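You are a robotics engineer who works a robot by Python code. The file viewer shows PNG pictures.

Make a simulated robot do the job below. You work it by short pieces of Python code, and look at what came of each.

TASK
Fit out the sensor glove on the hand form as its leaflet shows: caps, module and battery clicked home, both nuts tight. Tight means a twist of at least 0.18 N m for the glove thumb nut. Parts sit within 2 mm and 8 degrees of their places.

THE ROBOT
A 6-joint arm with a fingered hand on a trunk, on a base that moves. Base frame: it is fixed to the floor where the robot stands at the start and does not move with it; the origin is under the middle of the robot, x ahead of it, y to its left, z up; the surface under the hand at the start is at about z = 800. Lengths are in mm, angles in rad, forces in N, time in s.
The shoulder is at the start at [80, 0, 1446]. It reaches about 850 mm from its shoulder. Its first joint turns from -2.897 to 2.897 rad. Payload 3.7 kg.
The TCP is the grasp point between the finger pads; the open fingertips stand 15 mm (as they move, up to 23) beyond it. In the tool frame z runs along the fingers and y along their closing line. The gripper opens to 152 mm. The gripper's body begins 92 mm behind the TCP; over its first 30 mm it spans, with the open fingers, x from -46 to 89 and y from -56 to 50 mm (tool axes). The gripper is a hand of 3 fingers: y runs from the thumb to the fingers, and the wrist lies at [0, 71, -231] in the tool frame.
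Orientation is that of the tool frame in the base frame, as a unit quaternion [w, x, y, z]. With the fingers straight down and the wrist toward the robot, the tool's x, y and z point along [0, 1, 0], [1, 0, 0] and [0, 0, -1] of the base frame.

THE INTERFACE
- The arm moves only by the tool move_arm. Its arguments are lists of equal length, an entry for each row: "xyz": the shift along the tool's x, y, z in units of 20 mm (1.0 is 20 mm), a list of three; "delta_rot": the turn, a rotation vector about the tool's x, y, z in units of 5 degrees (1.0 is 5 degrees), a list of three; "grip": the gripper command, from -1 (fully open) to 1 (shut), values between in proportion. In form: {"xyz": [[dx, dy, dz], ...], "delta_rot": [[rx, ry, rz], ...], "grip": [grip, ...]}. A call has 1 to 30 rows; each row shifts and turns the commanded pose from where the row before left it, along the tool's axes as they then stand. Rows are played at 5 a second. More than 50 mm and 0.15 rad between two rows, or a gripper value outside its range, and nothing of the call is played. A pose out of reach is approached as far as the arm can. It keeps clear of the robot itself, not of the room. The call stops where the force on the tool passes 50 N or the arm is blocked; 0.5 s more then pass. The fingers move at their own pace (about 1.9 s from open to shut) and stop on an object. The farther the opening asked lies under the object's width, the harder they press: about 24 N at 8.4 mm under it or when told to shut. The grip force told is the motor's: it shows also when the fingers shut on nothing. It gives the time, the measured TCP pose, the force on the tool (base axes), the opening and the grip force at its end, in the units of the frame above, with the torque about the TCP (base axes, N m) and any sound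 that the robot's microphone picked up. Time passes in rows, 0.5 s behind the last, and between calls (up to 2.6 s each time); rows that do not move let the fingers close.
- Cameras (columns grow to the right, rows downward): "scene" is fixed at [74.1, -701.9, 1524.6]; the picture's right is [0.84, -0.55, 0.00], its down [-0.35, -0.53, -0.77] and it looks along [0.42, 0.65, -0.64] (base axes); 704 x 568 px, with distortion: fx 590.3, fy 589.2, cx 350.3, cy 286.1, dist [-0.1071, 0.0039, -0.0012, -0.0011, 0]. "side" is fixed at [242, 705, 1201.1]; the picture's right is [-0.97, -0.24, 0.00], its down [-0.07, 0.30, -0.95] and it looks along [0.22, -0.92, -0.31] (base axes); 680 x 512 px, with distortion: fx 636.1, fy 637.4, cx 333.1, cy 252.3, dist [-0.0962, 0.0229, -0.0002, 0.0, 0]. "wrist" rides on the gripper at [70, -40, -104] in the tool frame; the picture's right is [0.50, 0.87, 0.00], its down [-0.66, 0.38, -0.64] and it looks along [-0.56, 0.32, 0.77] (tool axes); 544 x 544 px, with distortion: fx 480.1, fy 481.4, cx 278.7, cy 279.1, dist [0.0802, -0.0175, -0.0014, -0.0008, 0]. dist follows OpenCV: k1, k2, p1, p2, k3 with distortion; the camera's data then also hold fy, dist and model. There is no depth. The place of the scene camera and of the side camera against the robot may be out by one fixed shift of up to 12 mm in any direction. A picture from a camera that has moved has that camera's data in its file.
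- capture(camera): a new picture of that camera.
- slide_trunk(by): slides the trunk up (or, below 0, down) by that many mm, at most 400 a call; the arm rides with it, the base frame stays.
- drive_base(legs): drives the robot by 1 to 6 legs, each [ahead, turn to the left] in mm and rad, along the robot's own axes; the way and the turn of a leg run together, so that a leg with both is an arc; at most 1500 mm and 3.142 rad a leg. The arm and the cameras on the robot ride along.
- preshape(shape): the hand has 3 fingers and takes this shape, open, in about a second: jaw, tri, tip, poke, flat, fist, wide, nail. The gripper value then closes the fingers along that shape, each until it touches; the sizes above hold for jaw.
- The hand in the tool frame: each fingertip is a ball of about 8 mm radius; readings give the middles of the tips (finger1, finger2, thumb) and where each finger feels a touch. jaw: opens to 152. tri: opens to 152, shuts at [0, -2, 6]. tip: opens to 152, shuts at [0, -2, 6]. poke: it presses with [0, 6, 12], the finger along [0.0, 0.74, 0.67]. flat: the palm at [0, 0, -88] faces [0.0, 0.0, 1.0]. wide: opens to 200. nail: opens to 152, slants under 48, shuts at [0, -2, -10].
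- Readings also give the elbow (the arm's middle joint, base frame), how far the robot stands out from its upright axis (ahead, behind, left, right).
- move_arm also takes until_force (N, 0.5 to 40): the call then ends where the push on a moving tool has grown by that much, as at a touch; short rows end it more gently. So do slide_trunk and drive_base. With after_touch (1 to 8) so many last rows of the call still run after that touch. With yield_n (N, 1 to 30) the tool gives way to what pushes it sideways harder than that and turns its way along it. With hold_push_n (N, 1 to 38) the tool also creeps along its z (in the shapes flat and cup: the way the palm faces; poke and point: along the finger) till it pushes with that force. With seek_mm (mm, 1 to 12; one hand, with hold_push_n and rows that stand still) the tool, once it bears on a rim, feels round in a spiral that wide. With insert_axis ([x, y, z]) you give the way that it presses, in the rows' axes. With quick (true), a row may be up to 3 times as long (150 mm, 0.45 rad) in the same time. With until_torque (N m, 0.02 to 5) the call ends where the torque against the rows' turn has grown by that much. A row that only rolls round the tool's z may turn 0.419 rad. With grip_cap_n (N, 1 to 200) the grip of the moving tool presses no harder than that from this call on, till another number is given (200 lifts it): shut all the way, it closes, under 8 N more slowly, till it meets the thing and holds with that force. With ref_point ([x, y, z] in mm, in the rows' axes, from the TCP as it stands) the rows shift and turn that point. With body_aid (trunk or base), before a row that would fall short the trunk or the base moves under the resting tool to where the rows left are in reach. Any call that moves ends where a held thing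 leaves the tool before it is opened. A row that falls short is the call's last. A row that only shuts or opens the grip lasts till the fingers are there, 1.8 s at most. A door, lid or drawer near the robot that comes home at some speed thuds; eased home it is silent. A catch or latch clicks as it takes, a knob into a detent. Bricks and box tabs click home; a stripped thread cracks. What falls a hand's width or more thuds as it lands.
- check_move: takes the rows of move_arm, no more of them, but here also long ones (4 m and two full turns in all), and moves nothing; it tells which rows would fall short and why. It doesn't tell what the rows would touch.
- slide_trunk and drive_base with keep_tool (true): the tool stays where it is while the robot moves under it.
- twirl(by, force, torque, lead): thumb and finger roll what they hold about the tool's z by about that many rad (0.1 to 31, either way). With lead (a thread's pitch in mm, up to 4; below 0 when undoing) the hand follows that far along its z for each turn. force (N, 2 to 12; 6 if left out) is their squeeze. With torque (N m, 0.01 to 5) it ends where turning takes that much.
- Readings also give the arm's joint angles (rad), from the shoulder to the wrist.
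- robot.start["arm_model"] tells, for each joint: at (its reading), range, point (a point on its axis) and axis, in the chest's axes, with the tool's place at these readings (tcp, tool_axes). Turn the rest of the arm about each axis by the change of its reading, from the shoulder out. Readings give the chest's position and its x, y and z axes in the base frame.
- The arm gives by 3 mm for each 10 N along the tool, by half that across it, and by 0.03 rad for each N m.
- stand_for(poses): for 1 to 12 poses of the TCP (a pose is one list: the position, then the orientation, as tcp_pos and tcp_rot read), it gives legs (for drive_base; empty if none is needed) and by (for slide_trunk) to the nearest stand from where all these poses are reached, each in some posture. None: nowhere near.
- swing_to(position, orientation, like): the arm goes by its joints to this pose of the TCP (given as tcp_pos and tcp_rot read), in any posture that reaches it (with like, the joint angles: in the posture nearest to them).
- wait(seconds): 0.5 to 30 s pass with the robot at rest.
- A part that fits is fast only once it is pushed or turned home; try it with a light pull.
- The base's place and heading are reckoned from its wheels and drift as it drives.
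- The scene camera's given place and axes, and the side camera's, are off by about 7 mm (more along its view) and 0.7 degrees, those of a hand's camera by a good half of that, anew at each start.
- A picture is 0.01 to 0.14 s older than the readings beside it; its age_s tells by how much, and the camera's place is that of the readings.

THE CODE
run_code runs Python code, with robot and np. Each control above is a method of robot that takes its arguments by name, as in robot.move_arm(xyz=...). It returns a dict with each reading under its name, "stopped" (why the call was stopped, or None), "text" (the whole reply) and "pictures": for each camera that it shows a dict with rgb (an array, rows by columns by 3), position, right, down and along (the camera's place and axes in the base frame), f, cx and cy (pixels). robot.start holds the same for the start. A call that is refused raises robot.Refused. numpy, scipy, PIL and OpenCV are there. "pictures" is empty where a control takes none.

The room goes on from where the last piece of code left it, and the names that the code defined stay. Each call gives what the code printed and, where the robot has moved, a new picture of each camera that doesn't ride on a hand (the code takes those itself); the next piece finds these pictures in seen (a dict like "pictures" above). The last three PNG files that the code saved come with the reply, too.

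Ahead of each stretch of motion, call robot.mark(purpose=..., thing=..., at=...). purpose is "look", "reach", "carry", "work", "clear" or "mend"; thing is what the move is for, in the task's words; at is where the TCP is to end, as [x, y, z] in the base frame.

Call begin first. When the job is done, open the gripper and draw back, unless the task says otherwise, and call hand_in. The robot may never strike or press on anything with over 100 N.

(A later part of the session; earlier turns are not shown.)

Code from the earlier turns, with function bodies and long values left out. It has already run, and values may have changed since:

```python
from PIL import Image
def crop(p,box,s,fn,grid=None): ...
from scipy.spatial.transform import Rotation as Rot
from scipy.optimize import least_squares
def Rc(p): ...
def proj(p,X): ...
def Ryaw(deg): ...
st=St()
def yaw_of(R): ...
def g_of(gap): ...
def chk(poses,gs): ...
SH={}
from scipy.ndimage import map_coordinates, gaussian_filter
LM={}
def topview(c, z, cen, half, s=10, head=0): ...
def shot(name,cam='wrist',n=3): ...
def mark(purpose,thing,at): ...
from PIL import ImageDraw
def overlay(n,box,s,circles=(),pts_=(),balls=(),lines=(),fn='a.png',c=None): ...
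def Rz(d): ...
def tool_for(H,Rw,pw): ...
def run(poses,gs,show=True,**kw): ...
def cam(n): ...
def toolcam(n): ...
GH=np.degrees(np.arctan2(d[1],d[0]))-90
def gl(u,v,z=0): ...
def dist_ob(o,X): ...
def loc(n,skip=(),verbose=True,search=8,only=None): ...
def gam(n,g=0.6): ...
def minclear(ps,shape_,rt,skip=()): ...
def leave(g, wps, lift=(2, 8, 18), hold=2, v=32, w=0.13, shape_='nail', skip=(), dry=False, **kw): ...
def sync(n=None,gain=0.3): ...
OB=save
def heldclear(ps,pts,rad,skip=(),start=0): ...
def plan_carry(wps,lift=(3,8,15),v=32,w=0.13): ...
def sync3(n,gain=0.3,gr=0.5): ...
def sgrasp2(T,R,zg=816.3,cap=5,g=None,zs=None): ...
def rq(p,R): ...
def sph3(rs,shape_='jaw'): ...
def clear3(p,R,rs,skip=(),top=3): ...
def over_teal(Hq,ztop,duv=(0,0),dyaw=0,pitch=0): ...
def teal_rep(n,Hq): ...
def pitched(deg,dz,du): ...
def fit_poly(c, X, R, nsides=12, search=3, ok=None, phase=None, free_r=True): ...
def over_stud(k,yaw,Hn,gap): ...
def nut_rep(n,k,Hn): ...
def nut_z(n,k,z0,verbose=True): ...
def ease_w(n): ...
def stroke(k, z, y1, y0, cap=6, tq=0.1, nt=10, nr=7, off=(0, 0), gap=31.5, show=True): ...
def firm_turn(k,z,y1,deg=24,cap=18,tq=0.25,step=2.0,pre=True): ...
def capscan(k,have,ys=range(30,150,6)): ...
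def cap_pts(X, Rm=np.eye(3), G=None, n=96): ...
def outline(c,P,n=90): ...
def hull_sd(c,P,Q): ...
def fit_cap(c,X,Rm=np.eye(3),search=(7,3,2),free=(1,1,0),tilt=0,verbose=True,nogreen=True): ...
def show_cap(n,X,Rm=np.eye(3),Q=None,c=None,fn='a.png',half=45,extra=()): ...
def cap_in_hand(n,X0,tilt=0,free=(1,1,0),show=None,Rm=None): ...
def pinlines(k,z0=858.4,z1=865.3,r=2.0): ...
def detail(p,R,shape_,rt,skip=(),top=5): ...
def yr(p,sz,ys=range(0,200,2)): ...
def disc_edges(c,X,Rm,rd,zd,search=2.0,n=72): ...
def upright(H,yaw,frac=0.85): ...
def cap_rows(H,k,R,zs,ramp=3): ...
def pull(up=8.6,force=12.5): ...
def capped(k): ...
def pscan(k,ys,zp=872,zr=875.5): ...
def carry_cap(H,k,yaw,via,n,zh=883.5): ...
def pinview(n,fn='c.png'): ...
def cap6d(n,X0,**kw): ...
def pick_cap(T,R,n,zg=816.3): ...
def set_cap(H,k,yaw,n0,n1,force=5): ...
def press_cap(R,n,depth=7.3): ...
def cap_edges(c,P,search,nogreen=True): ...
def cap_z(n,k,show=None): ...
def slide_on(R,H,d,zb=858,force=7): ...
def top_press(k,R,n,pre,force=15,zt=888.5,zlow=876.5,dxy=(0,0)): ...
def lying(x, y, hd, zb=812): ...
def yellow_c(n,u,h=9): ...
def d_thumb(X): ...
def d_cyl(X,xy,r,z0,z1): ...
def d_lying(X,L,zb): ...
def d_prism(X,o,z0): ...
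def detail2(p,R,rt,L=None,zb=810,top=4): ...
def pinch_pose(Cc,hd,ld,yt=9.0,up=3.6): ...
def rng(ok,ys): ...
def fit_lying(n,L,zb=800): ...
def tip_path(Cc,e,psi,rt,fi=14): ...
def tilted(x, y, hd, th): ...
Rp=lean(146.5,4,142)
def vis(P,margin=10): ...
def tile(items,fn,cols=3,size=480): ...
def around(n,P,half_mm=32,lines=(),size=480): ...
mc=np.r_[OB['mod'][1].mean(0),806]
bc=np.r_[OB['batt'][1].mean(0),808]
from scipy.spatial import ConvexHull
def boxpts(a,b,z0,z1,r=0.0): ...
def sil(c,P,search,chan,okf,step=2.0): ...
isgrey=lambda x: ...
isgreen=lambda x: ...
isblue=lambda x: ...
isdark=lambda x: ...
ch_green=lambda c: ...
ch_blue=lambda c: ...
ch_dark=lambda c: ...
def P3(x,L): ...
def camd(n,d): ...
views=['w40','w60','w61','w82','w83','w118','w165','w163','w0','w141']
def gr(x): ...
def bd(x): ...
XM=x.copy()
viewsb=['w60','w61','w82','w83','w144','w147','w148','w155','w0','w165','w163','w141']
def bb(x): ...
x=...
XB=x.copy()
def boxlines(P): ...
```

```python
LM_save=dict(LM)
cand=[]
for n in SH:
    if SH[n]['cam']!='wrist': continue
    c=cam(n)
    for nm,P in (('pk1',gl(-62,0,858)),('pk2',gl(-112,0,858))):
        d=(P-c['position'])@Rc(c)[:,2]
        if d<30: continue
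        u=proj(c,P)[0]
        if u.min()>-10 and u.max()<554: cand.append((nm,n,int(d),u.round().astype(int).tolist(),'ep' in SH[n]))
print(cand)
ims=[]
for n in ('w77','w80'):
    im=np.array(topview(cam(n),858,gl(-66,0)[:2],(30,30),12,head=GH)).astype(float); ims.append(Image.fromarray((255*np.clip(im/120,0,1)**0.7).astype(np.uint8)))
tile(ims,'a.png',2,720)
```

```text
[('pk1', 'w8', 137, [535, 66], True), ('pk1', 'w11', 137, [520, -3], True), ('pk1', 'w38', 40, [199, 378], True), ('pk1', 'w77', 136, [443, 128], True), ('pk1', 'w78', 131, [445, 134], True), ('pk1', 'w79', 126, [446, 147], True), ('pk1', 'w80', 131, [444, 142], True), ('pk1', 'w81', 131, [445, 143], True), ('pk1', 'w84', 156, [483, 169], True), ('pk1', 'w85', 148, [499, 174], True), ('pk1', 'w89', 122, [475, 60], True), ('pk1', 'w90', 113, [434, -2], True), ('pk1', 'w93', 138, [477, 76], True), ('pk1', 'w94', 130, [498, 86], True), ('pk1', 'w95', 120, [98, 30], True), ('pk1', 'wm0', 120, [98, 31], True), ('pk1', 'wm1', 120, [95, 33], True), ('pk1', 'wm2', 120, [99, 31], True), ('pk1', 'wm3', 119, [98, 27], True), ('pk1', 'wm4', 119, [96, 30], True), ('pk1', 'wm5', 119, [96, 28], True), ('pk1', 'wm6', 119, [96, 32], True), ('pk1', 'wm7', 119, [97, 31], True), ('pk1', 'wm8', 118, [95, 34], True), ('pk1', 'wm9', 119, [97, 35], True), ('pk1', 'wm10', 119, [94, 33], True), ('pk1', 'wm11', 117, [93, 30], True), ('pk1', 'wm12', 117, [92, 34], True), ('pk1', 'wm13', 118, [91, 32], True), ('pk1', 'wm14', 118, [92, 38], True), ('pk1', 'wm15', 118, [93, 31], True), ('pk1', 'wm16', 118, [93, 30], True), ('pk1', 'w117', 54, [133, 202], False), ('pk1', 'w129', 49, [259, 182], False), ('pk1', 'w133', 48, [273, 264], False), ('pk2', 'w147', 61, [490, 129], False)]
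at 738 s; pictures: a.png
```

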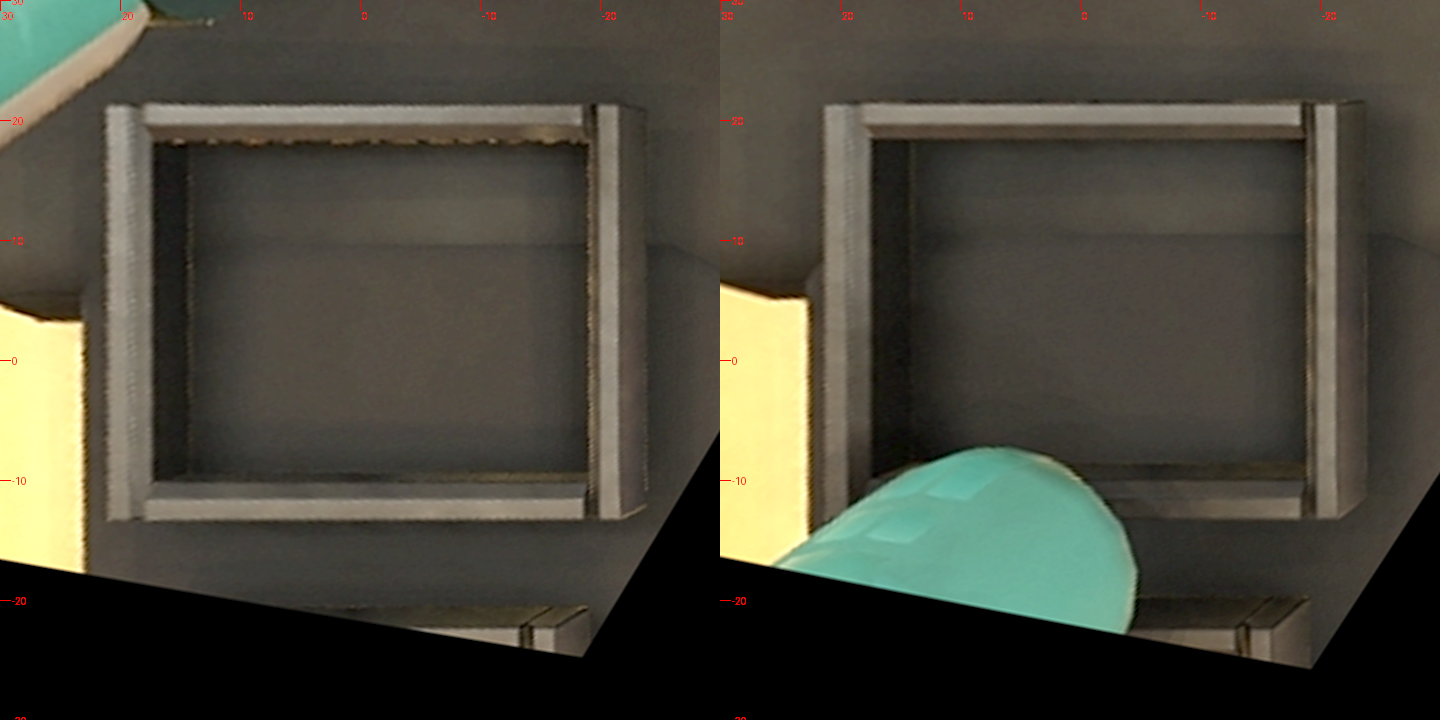

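```python
def rectxy(c,h,a,b): return np.array(c[:2])+np.array([[a,b],[-a,b],[-a,-b],[a,-b]])@Rz(h)[:2,:2].T
MC=np.r_[XM[:2],800]; MH=87.41; BC=np.r_[XB[:2],800]; BH=17.85
OB['mod']=('p',rectxy(MC,MH,18,14),0,813); OB['batt']=('p',rectxy(BC,BH,22,12.5),0,816.2)
OB['pk1']=('p',rectxy(gl(-62,-0.1),GH,17.25,21.35),0,858); OB['pk2']=('p',rectxy(gl(-113.6,0),GH,25.3,15.9),0,858)
print(dist_ob(OB['mod'],np.array([[468,-123,820.],[490,-123,805]])))
Rm_=Ryaw(MH)
for r_ in (25,29,30,31): print(r_,detail(np.r_[MC[:2],816.3],Rm_,'jaw',r_,skip=('mat',),top=4))
print(detail(np.r_[gl(-62,0)[:2],873.5],Ryaw(GH+90),'jaw',25,top=5),detail(np.r_[gl(-62,0)[:2],874.5],Ryaw(GH+90),'jaw',29,top=5))
sync(); st.cR=Rp.copy(); print(st.cp)
gm=g_of(44)
wps=[(np.array([490,-205,915.]),Ryaw(128),0.75),(np.array([472,-140,885.]),Ryaw(95),gm),(np.r_[MC[:2],848],Rm_,gm)]
leave(1.0,wps,lift=(3,9,18),hold=0,shape_='jaw',skip=('c_thumbbase','pin_thumbbase','post','mat'),dry=True)
```

```text
[7.  7.4]
25 [(-1.3, 'mod', 14), (3.9, 'batt', 9), (20.2, 'board', 16), (49.7, 'thumb', 18)]
29 [(1.9, 'batt', 8), (2.6, 'mod', 7), (16.8, 'board', 16), (47.2, 'thumb', 18)]
30 [(1.4, 'batt', 8), (3.5, 'mod', 0), (16.0, 'board', 16), (46.5, 'thumb', 18)]
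31 [(1.0, 'batt', 8), (4.3, 'mod', 0), (15.2, 'board', 16), (45.9, 'thumb', 18)]
[(0.1, 'pk2', 0), (0.8, 'pk1', 14), (4.3, 'nutA', 9), (5.5, 'palm', 7), (5.5, 'wrist', 0)] [(0.5, 'pk2', 0), (1.6, 'nutA', 9), (3.9, 'pk1', 14), (6.0, 'orange', 7), (6.5, 'palm', 7)]
[ 498.86 -237.6   885.03]
14 every row is in reach ((4.6, 'b_white'), 0)
at 738 s; pictures: scene, side
```

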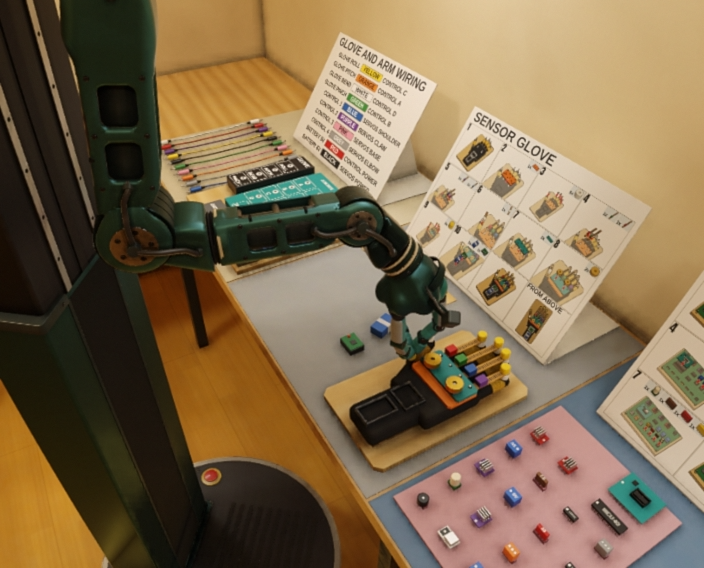

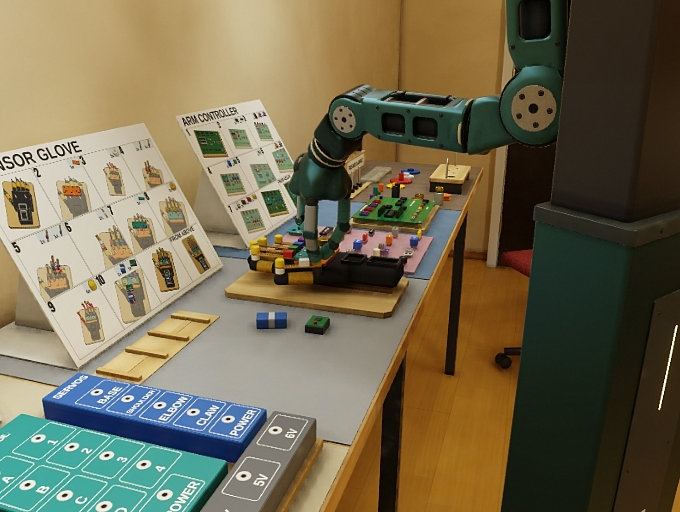

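```python
gm=g_of(43)
wps=[(np.array([490,-205,915.]),Ryaw(128),0.75),(np.array([472,-140,882.]),Ryaw(95),gm),(np.r_[MC[:2],843],Rm_,gm)]
mark('reach','module',np.r_[MC[:2],816.3])
r=leave(1.0,wps,lift=(3,9,18),hold=0,shape_='jaw',skip=('c_thumbbase','pin_thumbbase','post','mat'),grip_cap_n=8)
w=shot('w167')
im=overlay('w167',(0,0,544,544),2,lines=boxlines(P3(np.r_[MC[:2],MH],boxpts(17,13,12.9,12.91)))+boxlines(P3(np.r_[BC[:2],BH],boxpts(22,12.5,0,16))))
```

```text
14 every row is in reach ((4.6, 'b_white'), 0)
t 740.8 p [ 467.31 -121.89  843.53] yaw 87.54 tilt [0.01 0.23] | rd-cmd [-1.06  2.06  1.3 ] fk-cmd [-1.43  1.11 -0.23] dR [0.01 0.23 0.13]
   F [0.9, -0.7, 0.0] M [-0.01, 0.0, 0.0] gap 43.5 ff 0.1 stop None q [-0.965, -0.124, 0.0, 1.599, -0.667, -1.689, -1.281] trunk 1476.1
   tips [[25.7, 15.3, 6.1], [-26.0, 15.1, 5.8], [0.6, -30.6, 6.0]]
at 741 s; pictures: scene, side, a.png
```

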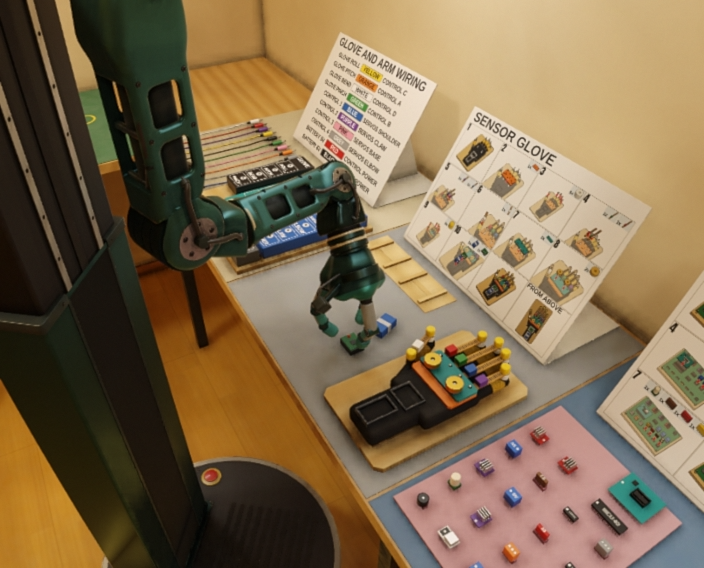

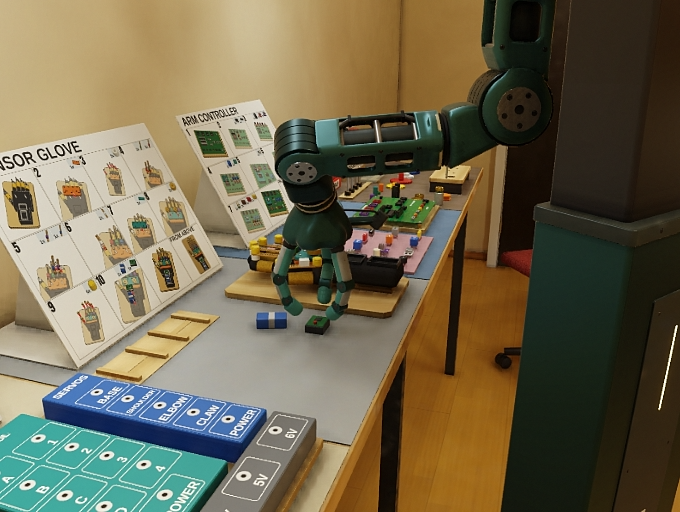

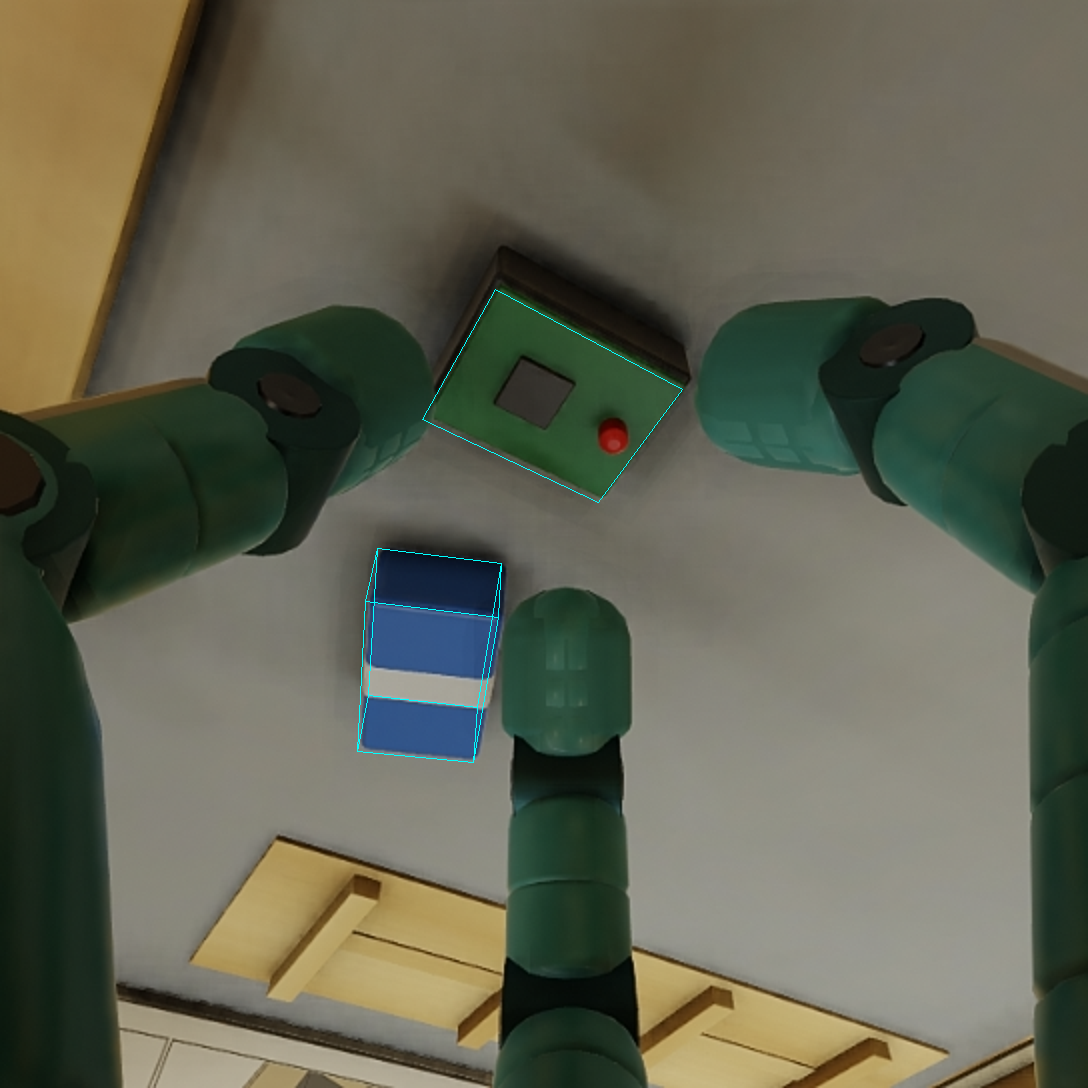

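```python
MG=boxpts(17.08,12.99,12.89,12.9); MB=boxpts(17.87,13.91,0,11.65,0.5); BB=boxpts(22.24,12.71,0,16.32,1.2)
ok_g=lambda a,b:isgreen(a) and not isgreen(b) and b[2]<1.15*b[0]+6
ok_d=lambda a,b:a.max()<60 and abs(a[0]-a[1])<12 and isgrey(b) and b.mean()>a.mean()*1.4
ok_b=lambda a,b:isblue(a) and isgrey(b)
def loc_parts(n,parts,sp=0.8):
    p=SH[n]; x=np.zeros(6)
    def setp(x): p['ep']=p['pp']+x[:3]; p['eR']=Rot.from_rotvec(x[3:]/200).as_matrix()@p['pR']
    for sr in (7,4,2.5):
        setp(x); E=[sil(cam(n),P,sr,ch,ok) for P,ch,ok in parts]
        def f(x):
            setp(x); c=cam(n)
            return np.r_[np.concatenate([hull_sd(c,P[0],Q) for P,Q in zip(parts,E) if len(Q)])*0.5,x[:3]/sp*0.3,x[3:]/200/0.002*0.3]
        r=least_squares(f,x,loss='cauchy',f_scale=0.4); x=r.x
    setp(x); print(n,'ep',p['ep'],'yaw %.2f'%yaw_of(p['eR']),'d',x[:3],np.degrees(x[3:]/200),'ep-cmd',p['ep']-p['cp'],[len(q) for q in E],'med',np.median(np.abs(r.fun))*2)
loc_parts('w167',[(P3(np.r_[MC[:2],MH],MG),ch_green,ok_g),(P3(np.r_[BC[:2],BH],BB),ch_blue,ok_b)])
im=overlay('w167',(170,100,370,390),4,lines=boxlines(P3(np.r_[MC[:2],MH],boxpts(17,13,12.9,12.91)))+boxlines(P3(np.r_[BC[:2],BH],boxpts(22,12.5,0,16))))
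sync3('w167')
```

```text
w167 ep [ 468.24 -122.38  843.99] yaw 87.49 d [ 0.93 -0.49  0.45] [ 0.04  0.16 -0.05] ep-cmd [-0.31  1.09  0.99] [139, 82] med 0.2485837576542167
seen-aim [0.11 0.94 0.77]
at 741 s; pictures: scene, side, a.png
```

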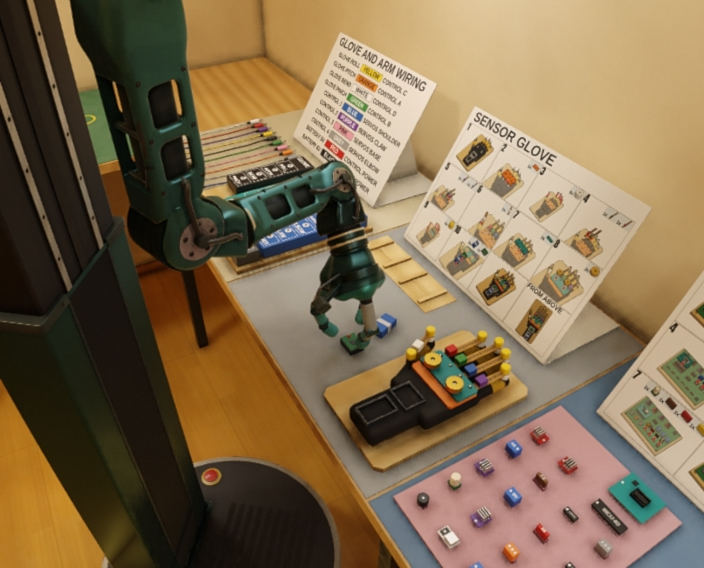

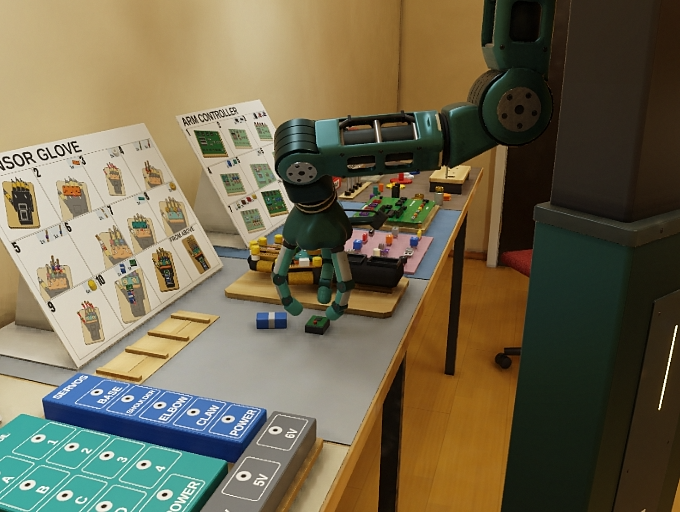

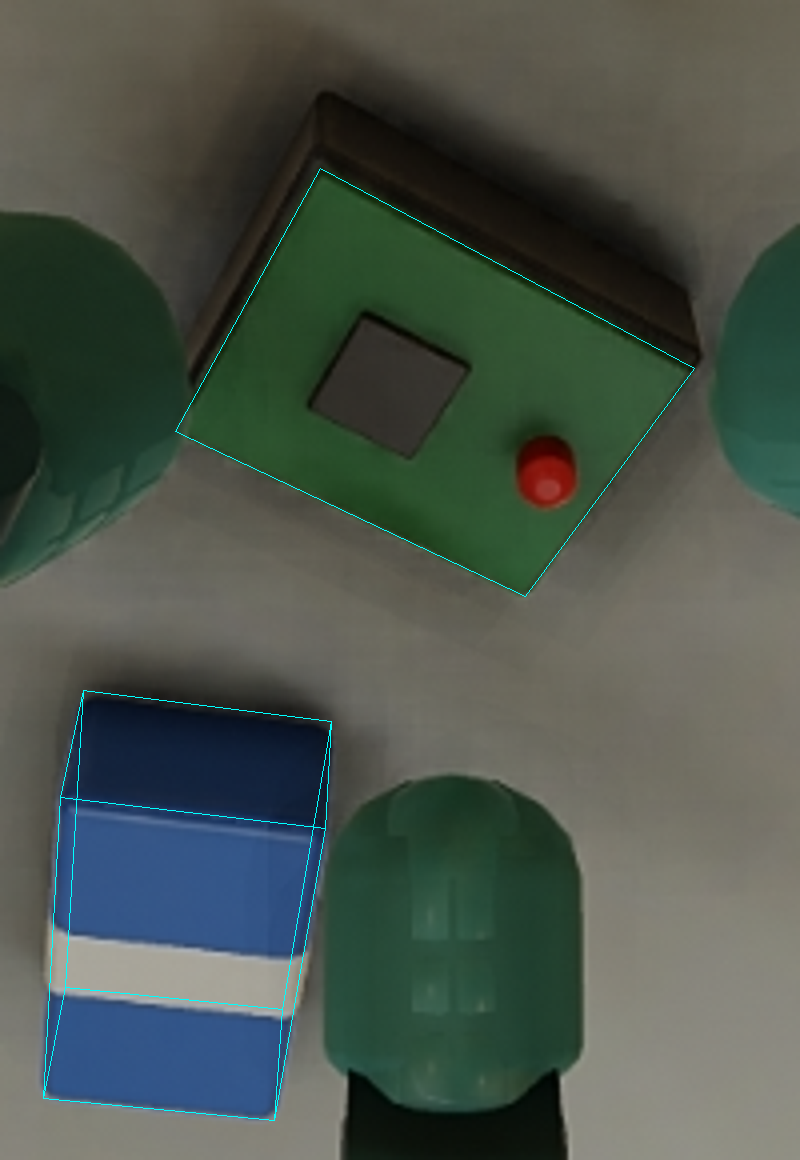

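```python
mark('reach','module',np.r_[MC[:2],816.3])
r=sgrasp2(np.r_[MC[:2]+[0,0.3],0],Rm_,zg=816.3,cap=7,zs=[840,833,826,820.5,817.5,816.3])
w=shot('w168')
def held_box(n,T0,parts,sz=0.5,st_=0.02,sr=(8,4,2.5),verbose=True):
    # T0=(R,t): part frame (origin at bottom centre) in the tool frame
    c=toolcam(n); R0,t0=T0; x=np.zeros(6)
    def g(x): return Rot.from_rotvec(x[3:]/20).as_matrix()@R0,t0+x[:3]
    for s_ in sr:
        R,t=g(x); E=[sil(c,P@R.T+t,s_,ch,ok) for P,ch,ok in parts]
        def f(x):
            R,t=g(x); return np.r_[np.concatenate([hull_sd(c,P[0]@R.T+t,Q) for P,Q in zip(parts,E) if len(Q)])*0.5,x[:2]/5*0.3,x[2]/sz*0.3,x[3:5]/20/st_*0.3,x[5]/20/0.2*0.3]
        r=least_squares(f,x,loss='cauchy',f_scale=0.4); x=r.x
    R,t=g(x)
    if verbose: print(n,'t',t,'drot',np.degrees(x[3:]/20),[len(q) for q in E],'med %.2f'%(np.median(np.abs(r.fun))*2))
    return R,t
RT0=Rm_.T@Rz(MH); HM=held_box('w168',(RT0,np.array([0,0,16.3])),[(MG,ch_green,ok_g),(MB,ch_dark,ok_d)])
def showheld(n,Hh,Ls,box=(150,130,420,400),s=4,fn='a.png'):
    return overlay(n,box,s,lines=[l@Hh[0].T+Hh[1] for l in Ls],c=toolcam(n),fn=fn)
ML=boxlines(boxpts(17,13,12.9,12.91))+boxlines(boxpts(18,14,0,0.01))
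im=showheld('w168',HM,ML)
```

```text
t 743.5 p [ 468.31 -122.23  815.77] yaw 87.77 tilt [0.01 0.34] | rd-cmd [-0.26  1.05  0.1 ] fk-cmd [-0.22  0.83 -1.16] dR [0.01 0.34 0.36]
   F [-0.1, 0.4, -1.4] M [0.0, 0.01, 0.02] gap 32.0 ff 6.9 stop None q [-0.962, -0.099, 0.0, 1.466, -0.661, -1.599, -1.218] trunk 1476.1
   tips [[20.2, 11.4, 5.1], [-20.6, 11.8, 5.5], [-0.1, -21.1, 5.3]]
   >> mean force: [-0.11, 0.12, 0.32]
   >> touch: [[13.7, 12.2, 5.2], [-14.3, 12.1, 6.5], [-0.5, -15.1, 5.2]]
w168 t [-1.15 -3.53 16.1 ] drot [-0.03 -0.7  -0.26] [67, 4] med 0.22
at 744 s; pictures: scene, side, a.png
```

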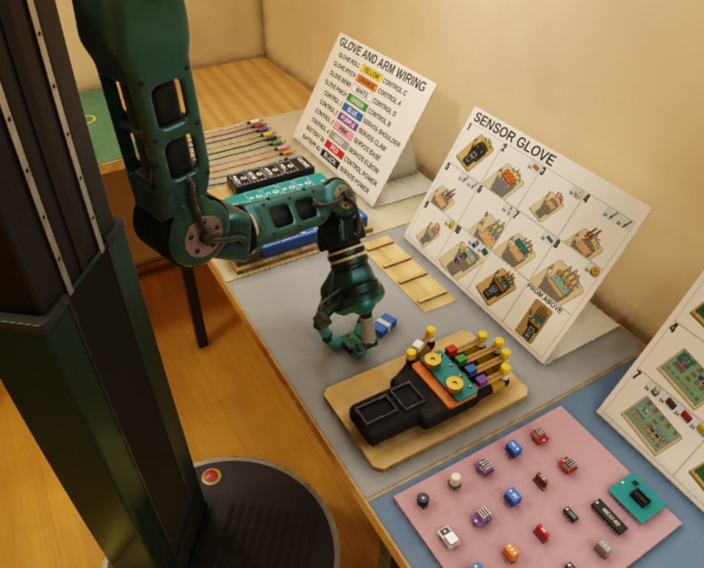

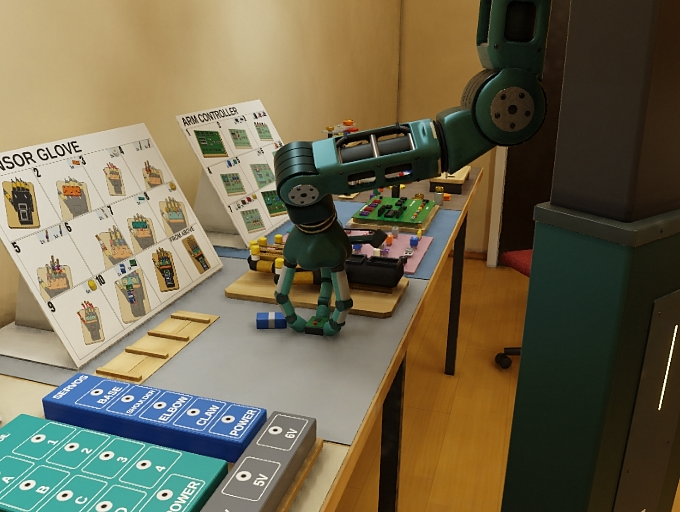

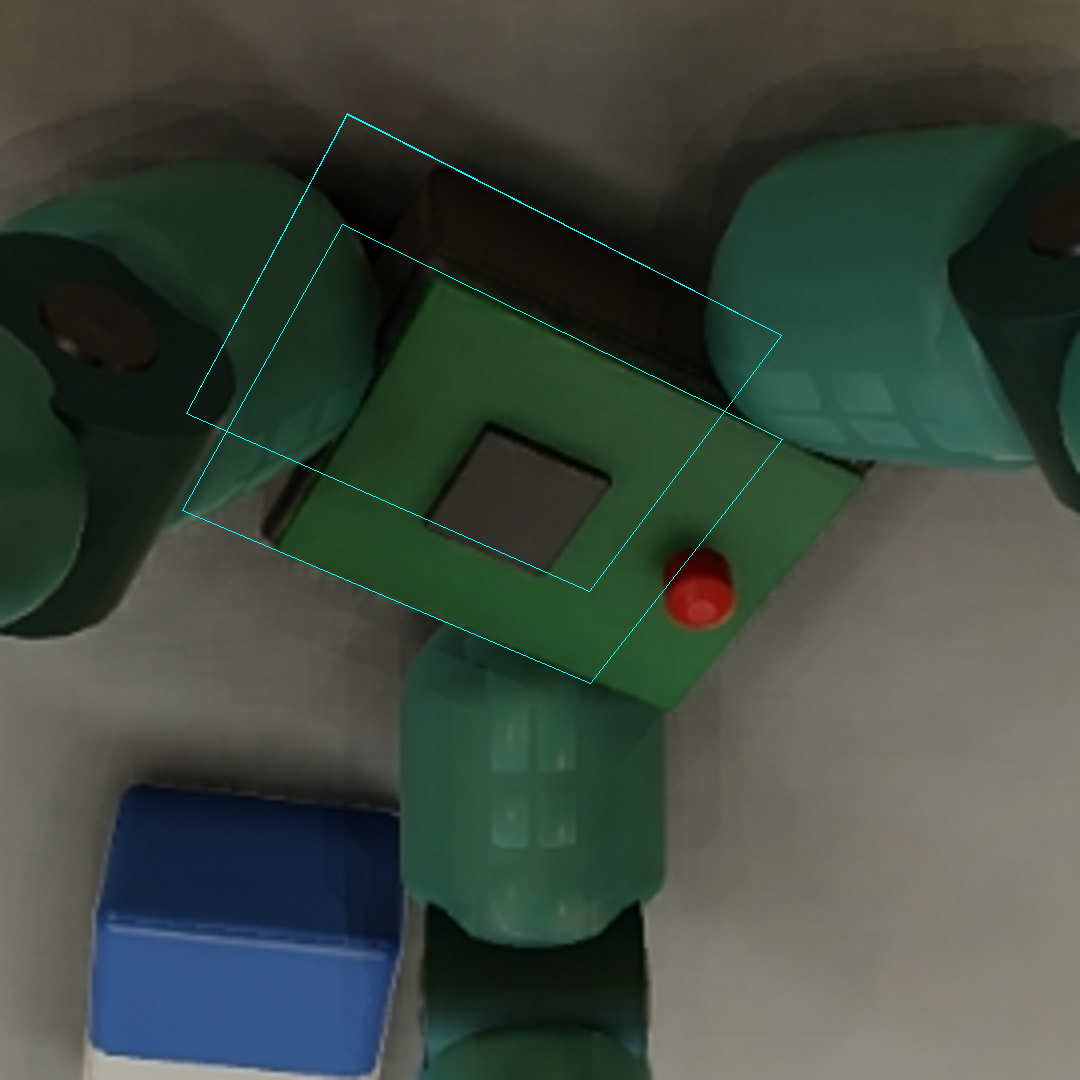

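```python
ok_g2=lambda a,b:(a[1]>1.45*a[0] and a[1]>1.55*a[2] and a[1]>30) and (b[1]<1.2*b[0]+2)
loc_parts('w168',[(P3(np.r_[BC[:2],BH],BB),ch_blue,ok_b)])
HM=held_box('w168',(RT0,np.array([-0.3,3.0,16.0])),[(MG,ch_green,ok_g2)],sr=(6,3,2))
im=showheld('w168',HM,ML)
PK1=gl(-62.0,-0.1,852); Rw1=Rz(GH+90)
pT,RT=tool_for(HM,Rw1,PK1+[0,0,5.5]); print(pT,yaw_of(RT),np.degrees(Rot.from_matrix(RT@Ryaw(yaw_of(RT)).T).as_rotvec()))
print(clear3(pT,Ryaw(yaw_of(RT)),[23.4,23.4,21.2],top=5))
```

```text
w168 ep [ 467.72 -123.41  815.61] yaw 87.71 d [-0.59 -1.17 -0.16] [ 0.03  0.01 -0.06] ep-cmd [-0.83 -0.23 -0.69] [95] med 0.23794107648001273
w168 t [-0.91  3.36 15.92] drot [ 0.51 -0.65 -0.37] [96] med 0.24
[ 448.95 -298.76  873.4 ] 86.05181848608605 [0.55 0.61 0.  ]
[(0.1, 'pk1'), (0.3, 'pk2'), (5.4, 'palm'), (5.4, 'wrist'), (7.3, 'nutA')]
at 744 s; pictures: a.png
```

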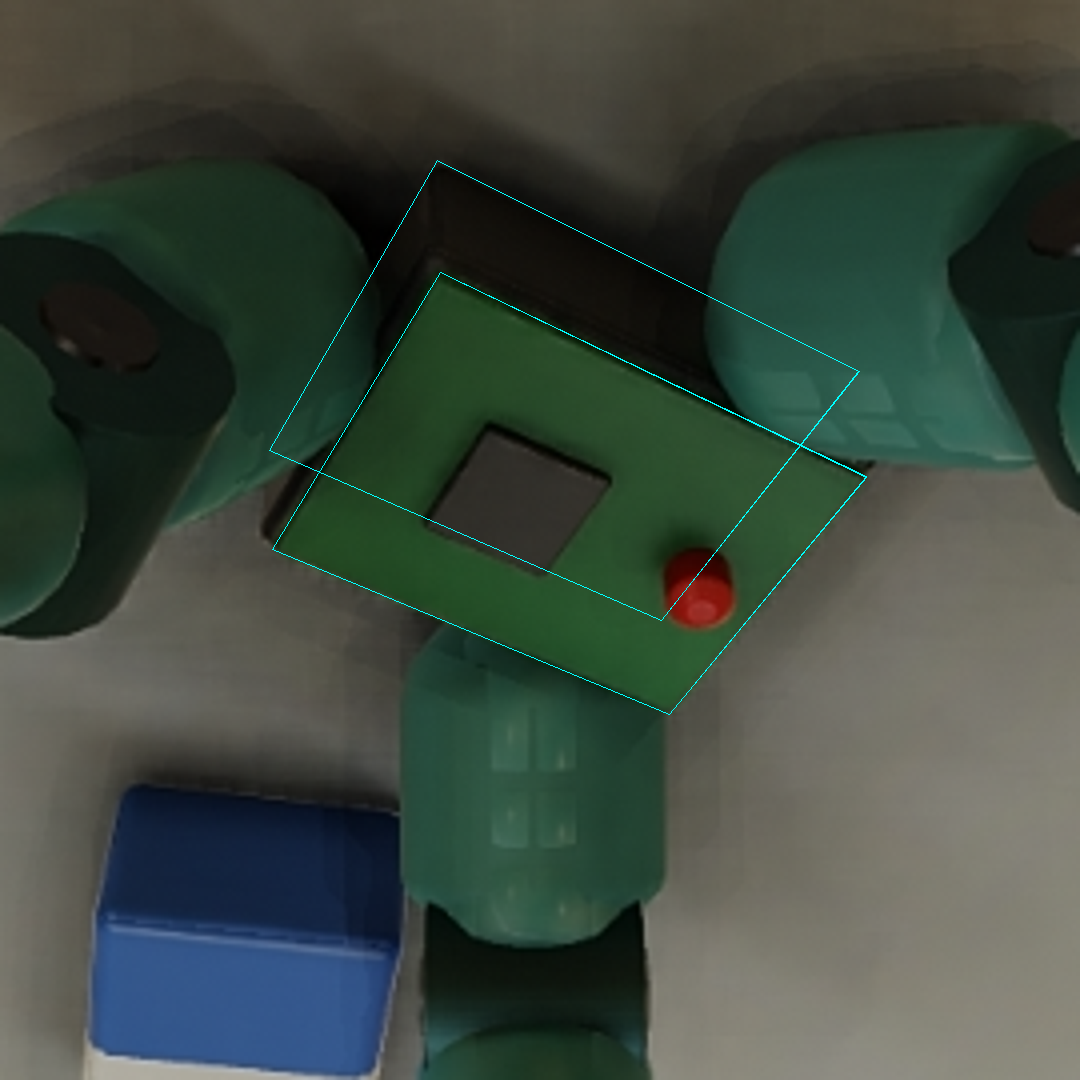

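```python
sync(); st.cR=Rm_.copy()
Rt1=Ryaw(86.1); hov=np.r_[pT[:2],886]
wps=[(np.array([465,-150,872.]),Ryaw(87),1),(np.array([455,-235,897.]),Ryaw(86.5),1),(np.r_[pT[0]+0.5,pT[1]+12,893.],Rt1,1),(hov,Rt1,1)]
ps,gs=plan_carry(wps,lift=(2,7,16),v=27)
skip=('mod','mat')
print(len(ps),chk(ps,gs).split('\n')[0],minclear(ps,'jaw',23.4,skip))
print(heldclear(ps,boxpts(18,14,0,1)@HM[0].T+HM[1],0,skip))
mark('carry','module',pT)
r=run(ps,gs)
w=shot('w169'); loc('w169')
HM2=held_box('w169',HM,[(MG,ch_green,ok_g2)],sr=(6,3,2),sz=1.0)
def rimlines(cu,cv,a,b,z=858): 
    P=np.c_[rectxy(gl(cu,cv),GH,a,b),[z]*4]; return [np.r_[P,P[:1]]]
SH['tmp']=gam('w169',0.6)
im=overlay('tmp',(0,0,544,544),2,lines=rimlines(-62,-0.1,17.25,21.35)+rimlines(-113.6,0,25.3,15.9))
```

```text
13 every row is in reach ((5.0, 'batt'), 0)
[(30.3, 'batt'), (30.3, 'batt'), (30.3, 'batt'), (31.1, 'batt'), (40.4, 'batt'), (53.4, 'board'), (47.0, 'c_thumbbase'), (29.2, 'c_thumbbase'), (24.5, 'c_thumbbase'), (25.0, 'pk1'), (20.9, 'pk1'), (17.3, 'pk1'), (11.8, 'pk1')]
t 746.5 p [ 449.8  -300.02  885.5 ] yaw 86.17 tilt [ 0.22 -0.12] | rd-cmd [ 1.23 -1.34 -0.3 ] fk-cmd [ 0.45 -1.17 -0.7 ] dR [ 0.22 -0.12  0.07]
   F [-0.3, 0.4, -0.1] M [0.01, 0.01, -0.01] gap 31.3 ff 7.1 stop None q [-0.234, -0.134, 0.0, 1.773, -0.642, -1.367, -1.934] trunk 1476.1
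   tips [[20.2, 11.4, 5.1], [-20.6, 11.8, 5.5], [-0.1, -21.1, 5.3]]
   >> touch: [[14.5, 11.9, 4.9], [-14.8, 12.4, 6.4], [-0.4, -15.0, 4.9]]
w169 pose [ 448.81 -300.28  884.  ] yaw 86.07 d [-0.99 -0.26 -1.5 ] [ 0.11  0.06 -0.09] | ep-cmd [-0.15 -1.51 -2.  ] rms 0.43 []
   used ['gp2', 'gp3', 'gp4']
w169 t [-1.    3.55 15.94] drot [-0.67 -0.34  0.14] [104] med 0.21
at 747 s; pictures: scene, side, a.png
```

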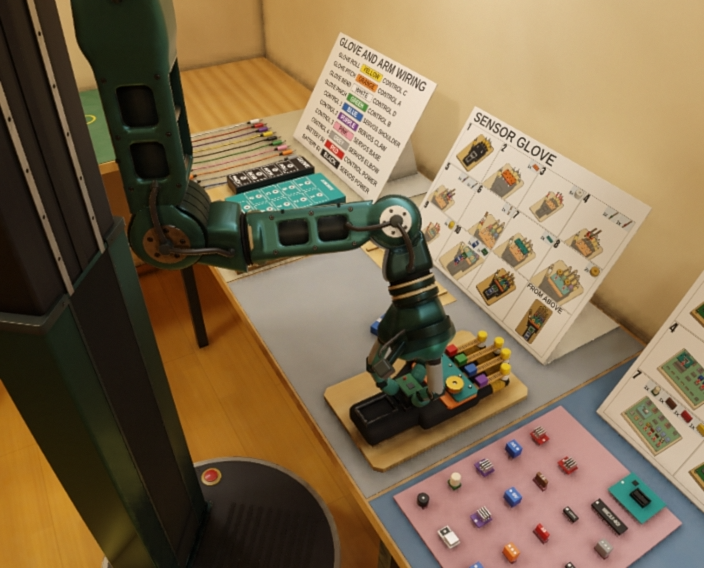

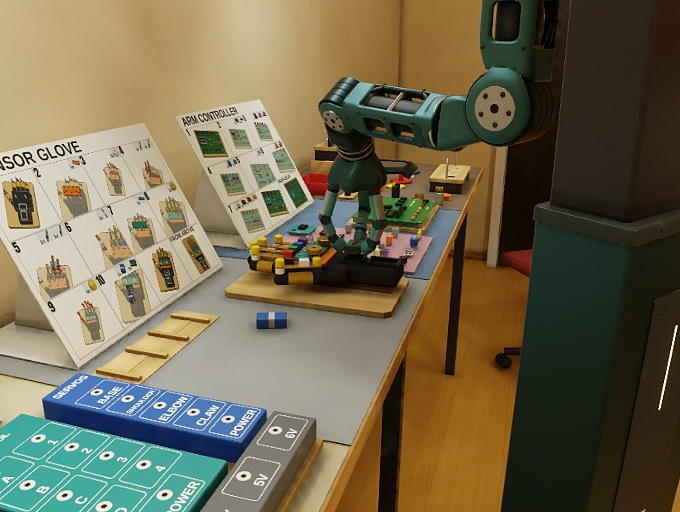

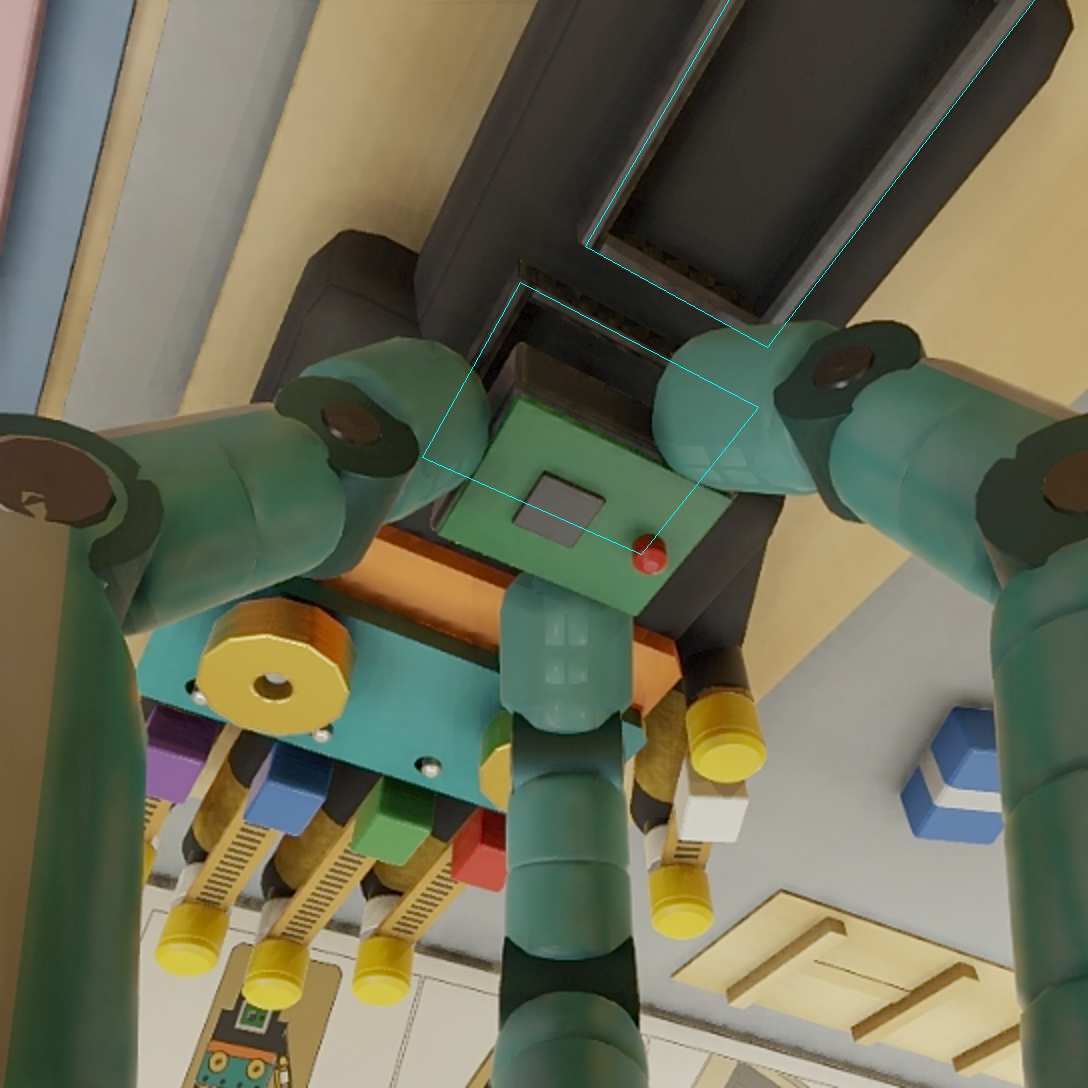

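```python
w=shot('w169b',n=10); w['ep']=SH['w169']['ep']; w['eR']=SH['w169']['eR']
crop(w,(90,465,180,544),11,'b.png')
q=dict(w); q['rgb']=(255*np.clip(w['rgb']/110.,0,1)**0.7).astype(np.uint8); SH['tmp']=q
im=overlay('tmp',(225,95,405,215),7,lines=rimlines(-62,-0.1,17.25,21.35)+rimlines(-113.6,0,25.3,15.9),fn='a.png')
topview(cam('tmp'),858,gl(-98,0)[:2],(45,30),12,head=GH).save('c.png')
```

```text
at 747 s; pictures: b.png, a.png, c.png
```

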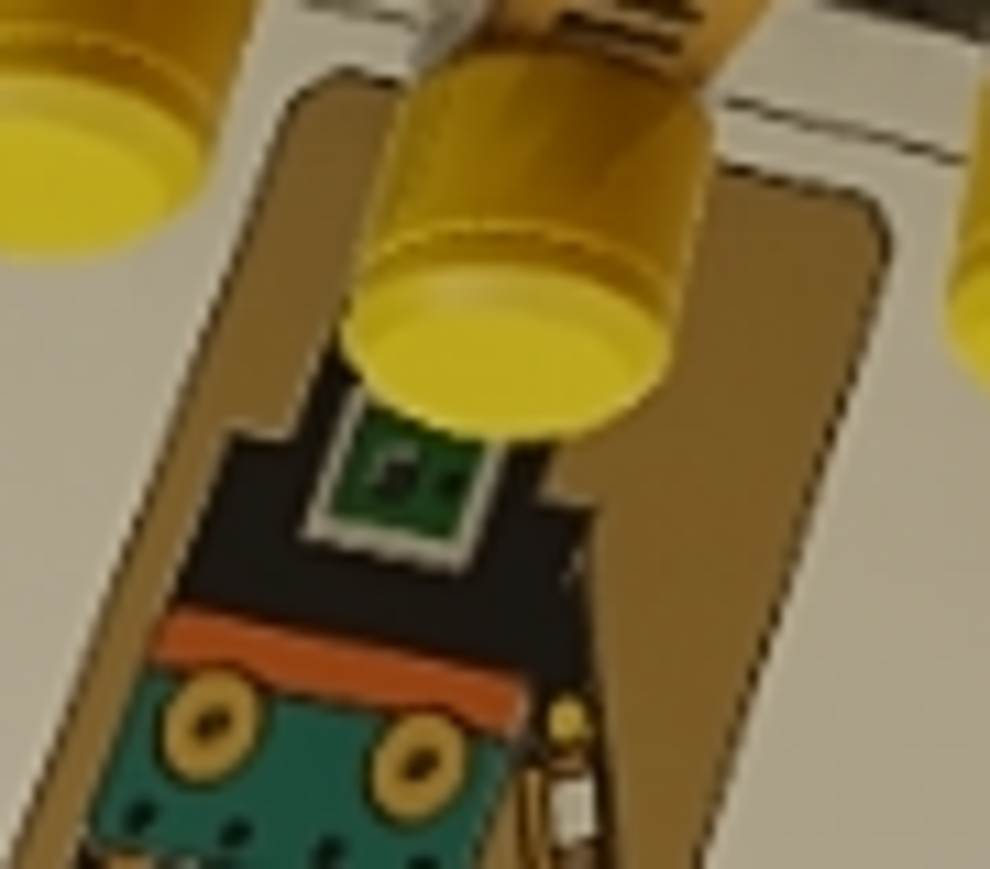

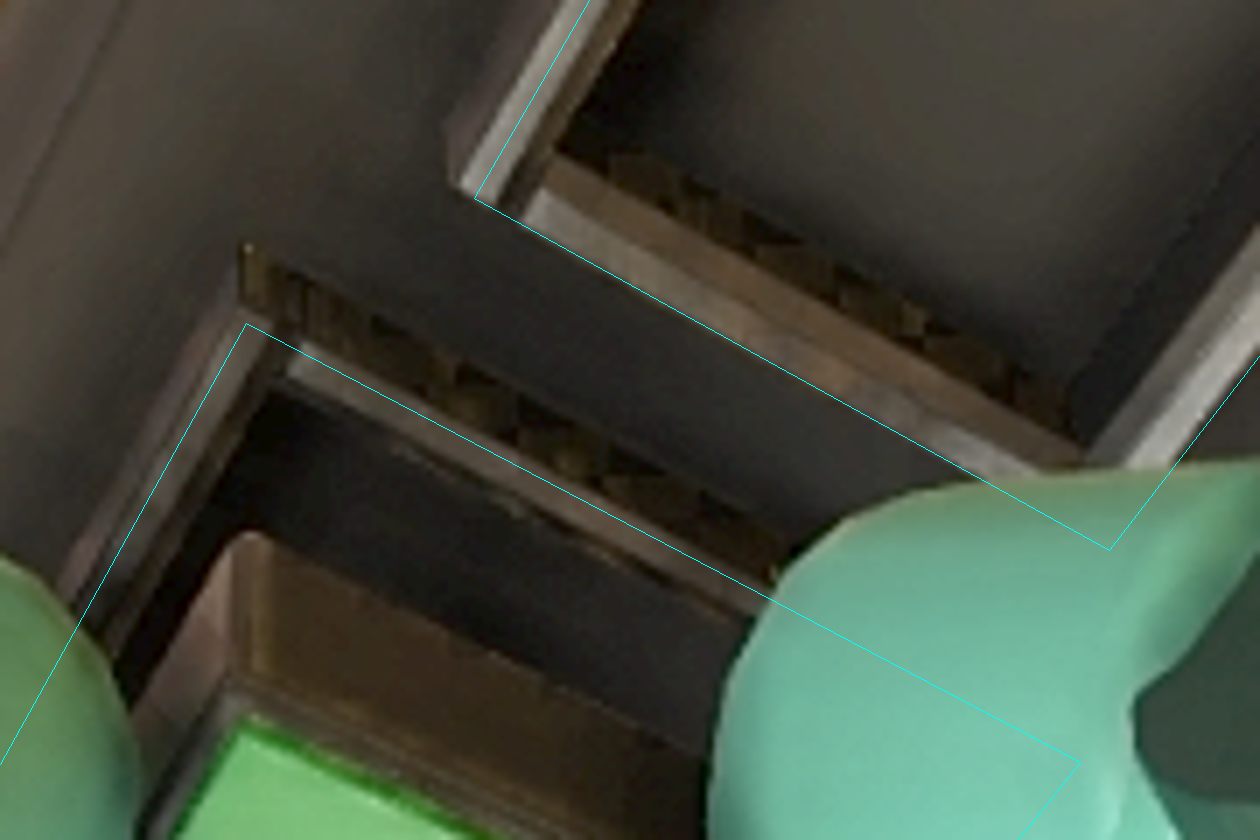

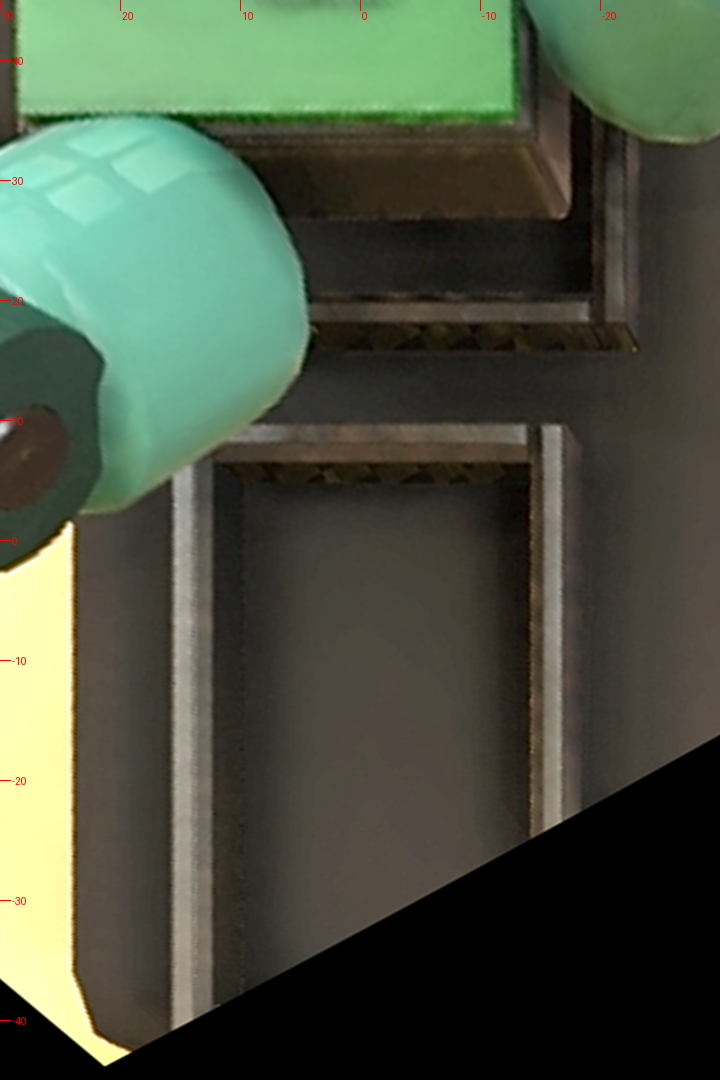

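```python
HM2=held_box('w169b',HM,[(MG,ch_green,ok_g2)],sr=(6,3,2),sz=1.0)
MLb=boxlines(boxpts(17,13,12.9,12.91))+boxlines(boxpts(18,14,0,12))
im=overlay('tmp',(205,155,385,320),6.5,lines=[l@HM2[0].T+HM2[1] for l in MLb],c=toolcam('tmp'),fn='a.png')
p=SH['w169']; Rw=p['eR']@HM2[0]; b=p['ep']+p['eR']@HM2[1]
print('module bottom centre',b,'heading',np.degrees(np.arctan2(Rw[1,0],Rw[0,0])),'up',Rw[:,2],'pocket',gl(-62.5,-0.6),GH+90)
print(HM2[0])
```

```text
w169b t [-0.97  3.53 15.91] drot [-0.69 -0.28  0.06] [107] med 0.23
module bottom centre [ 450.04 -296.73  868.12] heading 86.3751361357484 up [-0.02 -0.01  1.  ] pocket [ 449.39 -295.79    0.  ] 86.42284462359807
[[ 0.01  1.    0.02]
 [ 1.   -0.01 -0.  ]
 [-0.    0.02 -1.  ]]
at 747 s; pictures: a.png
```

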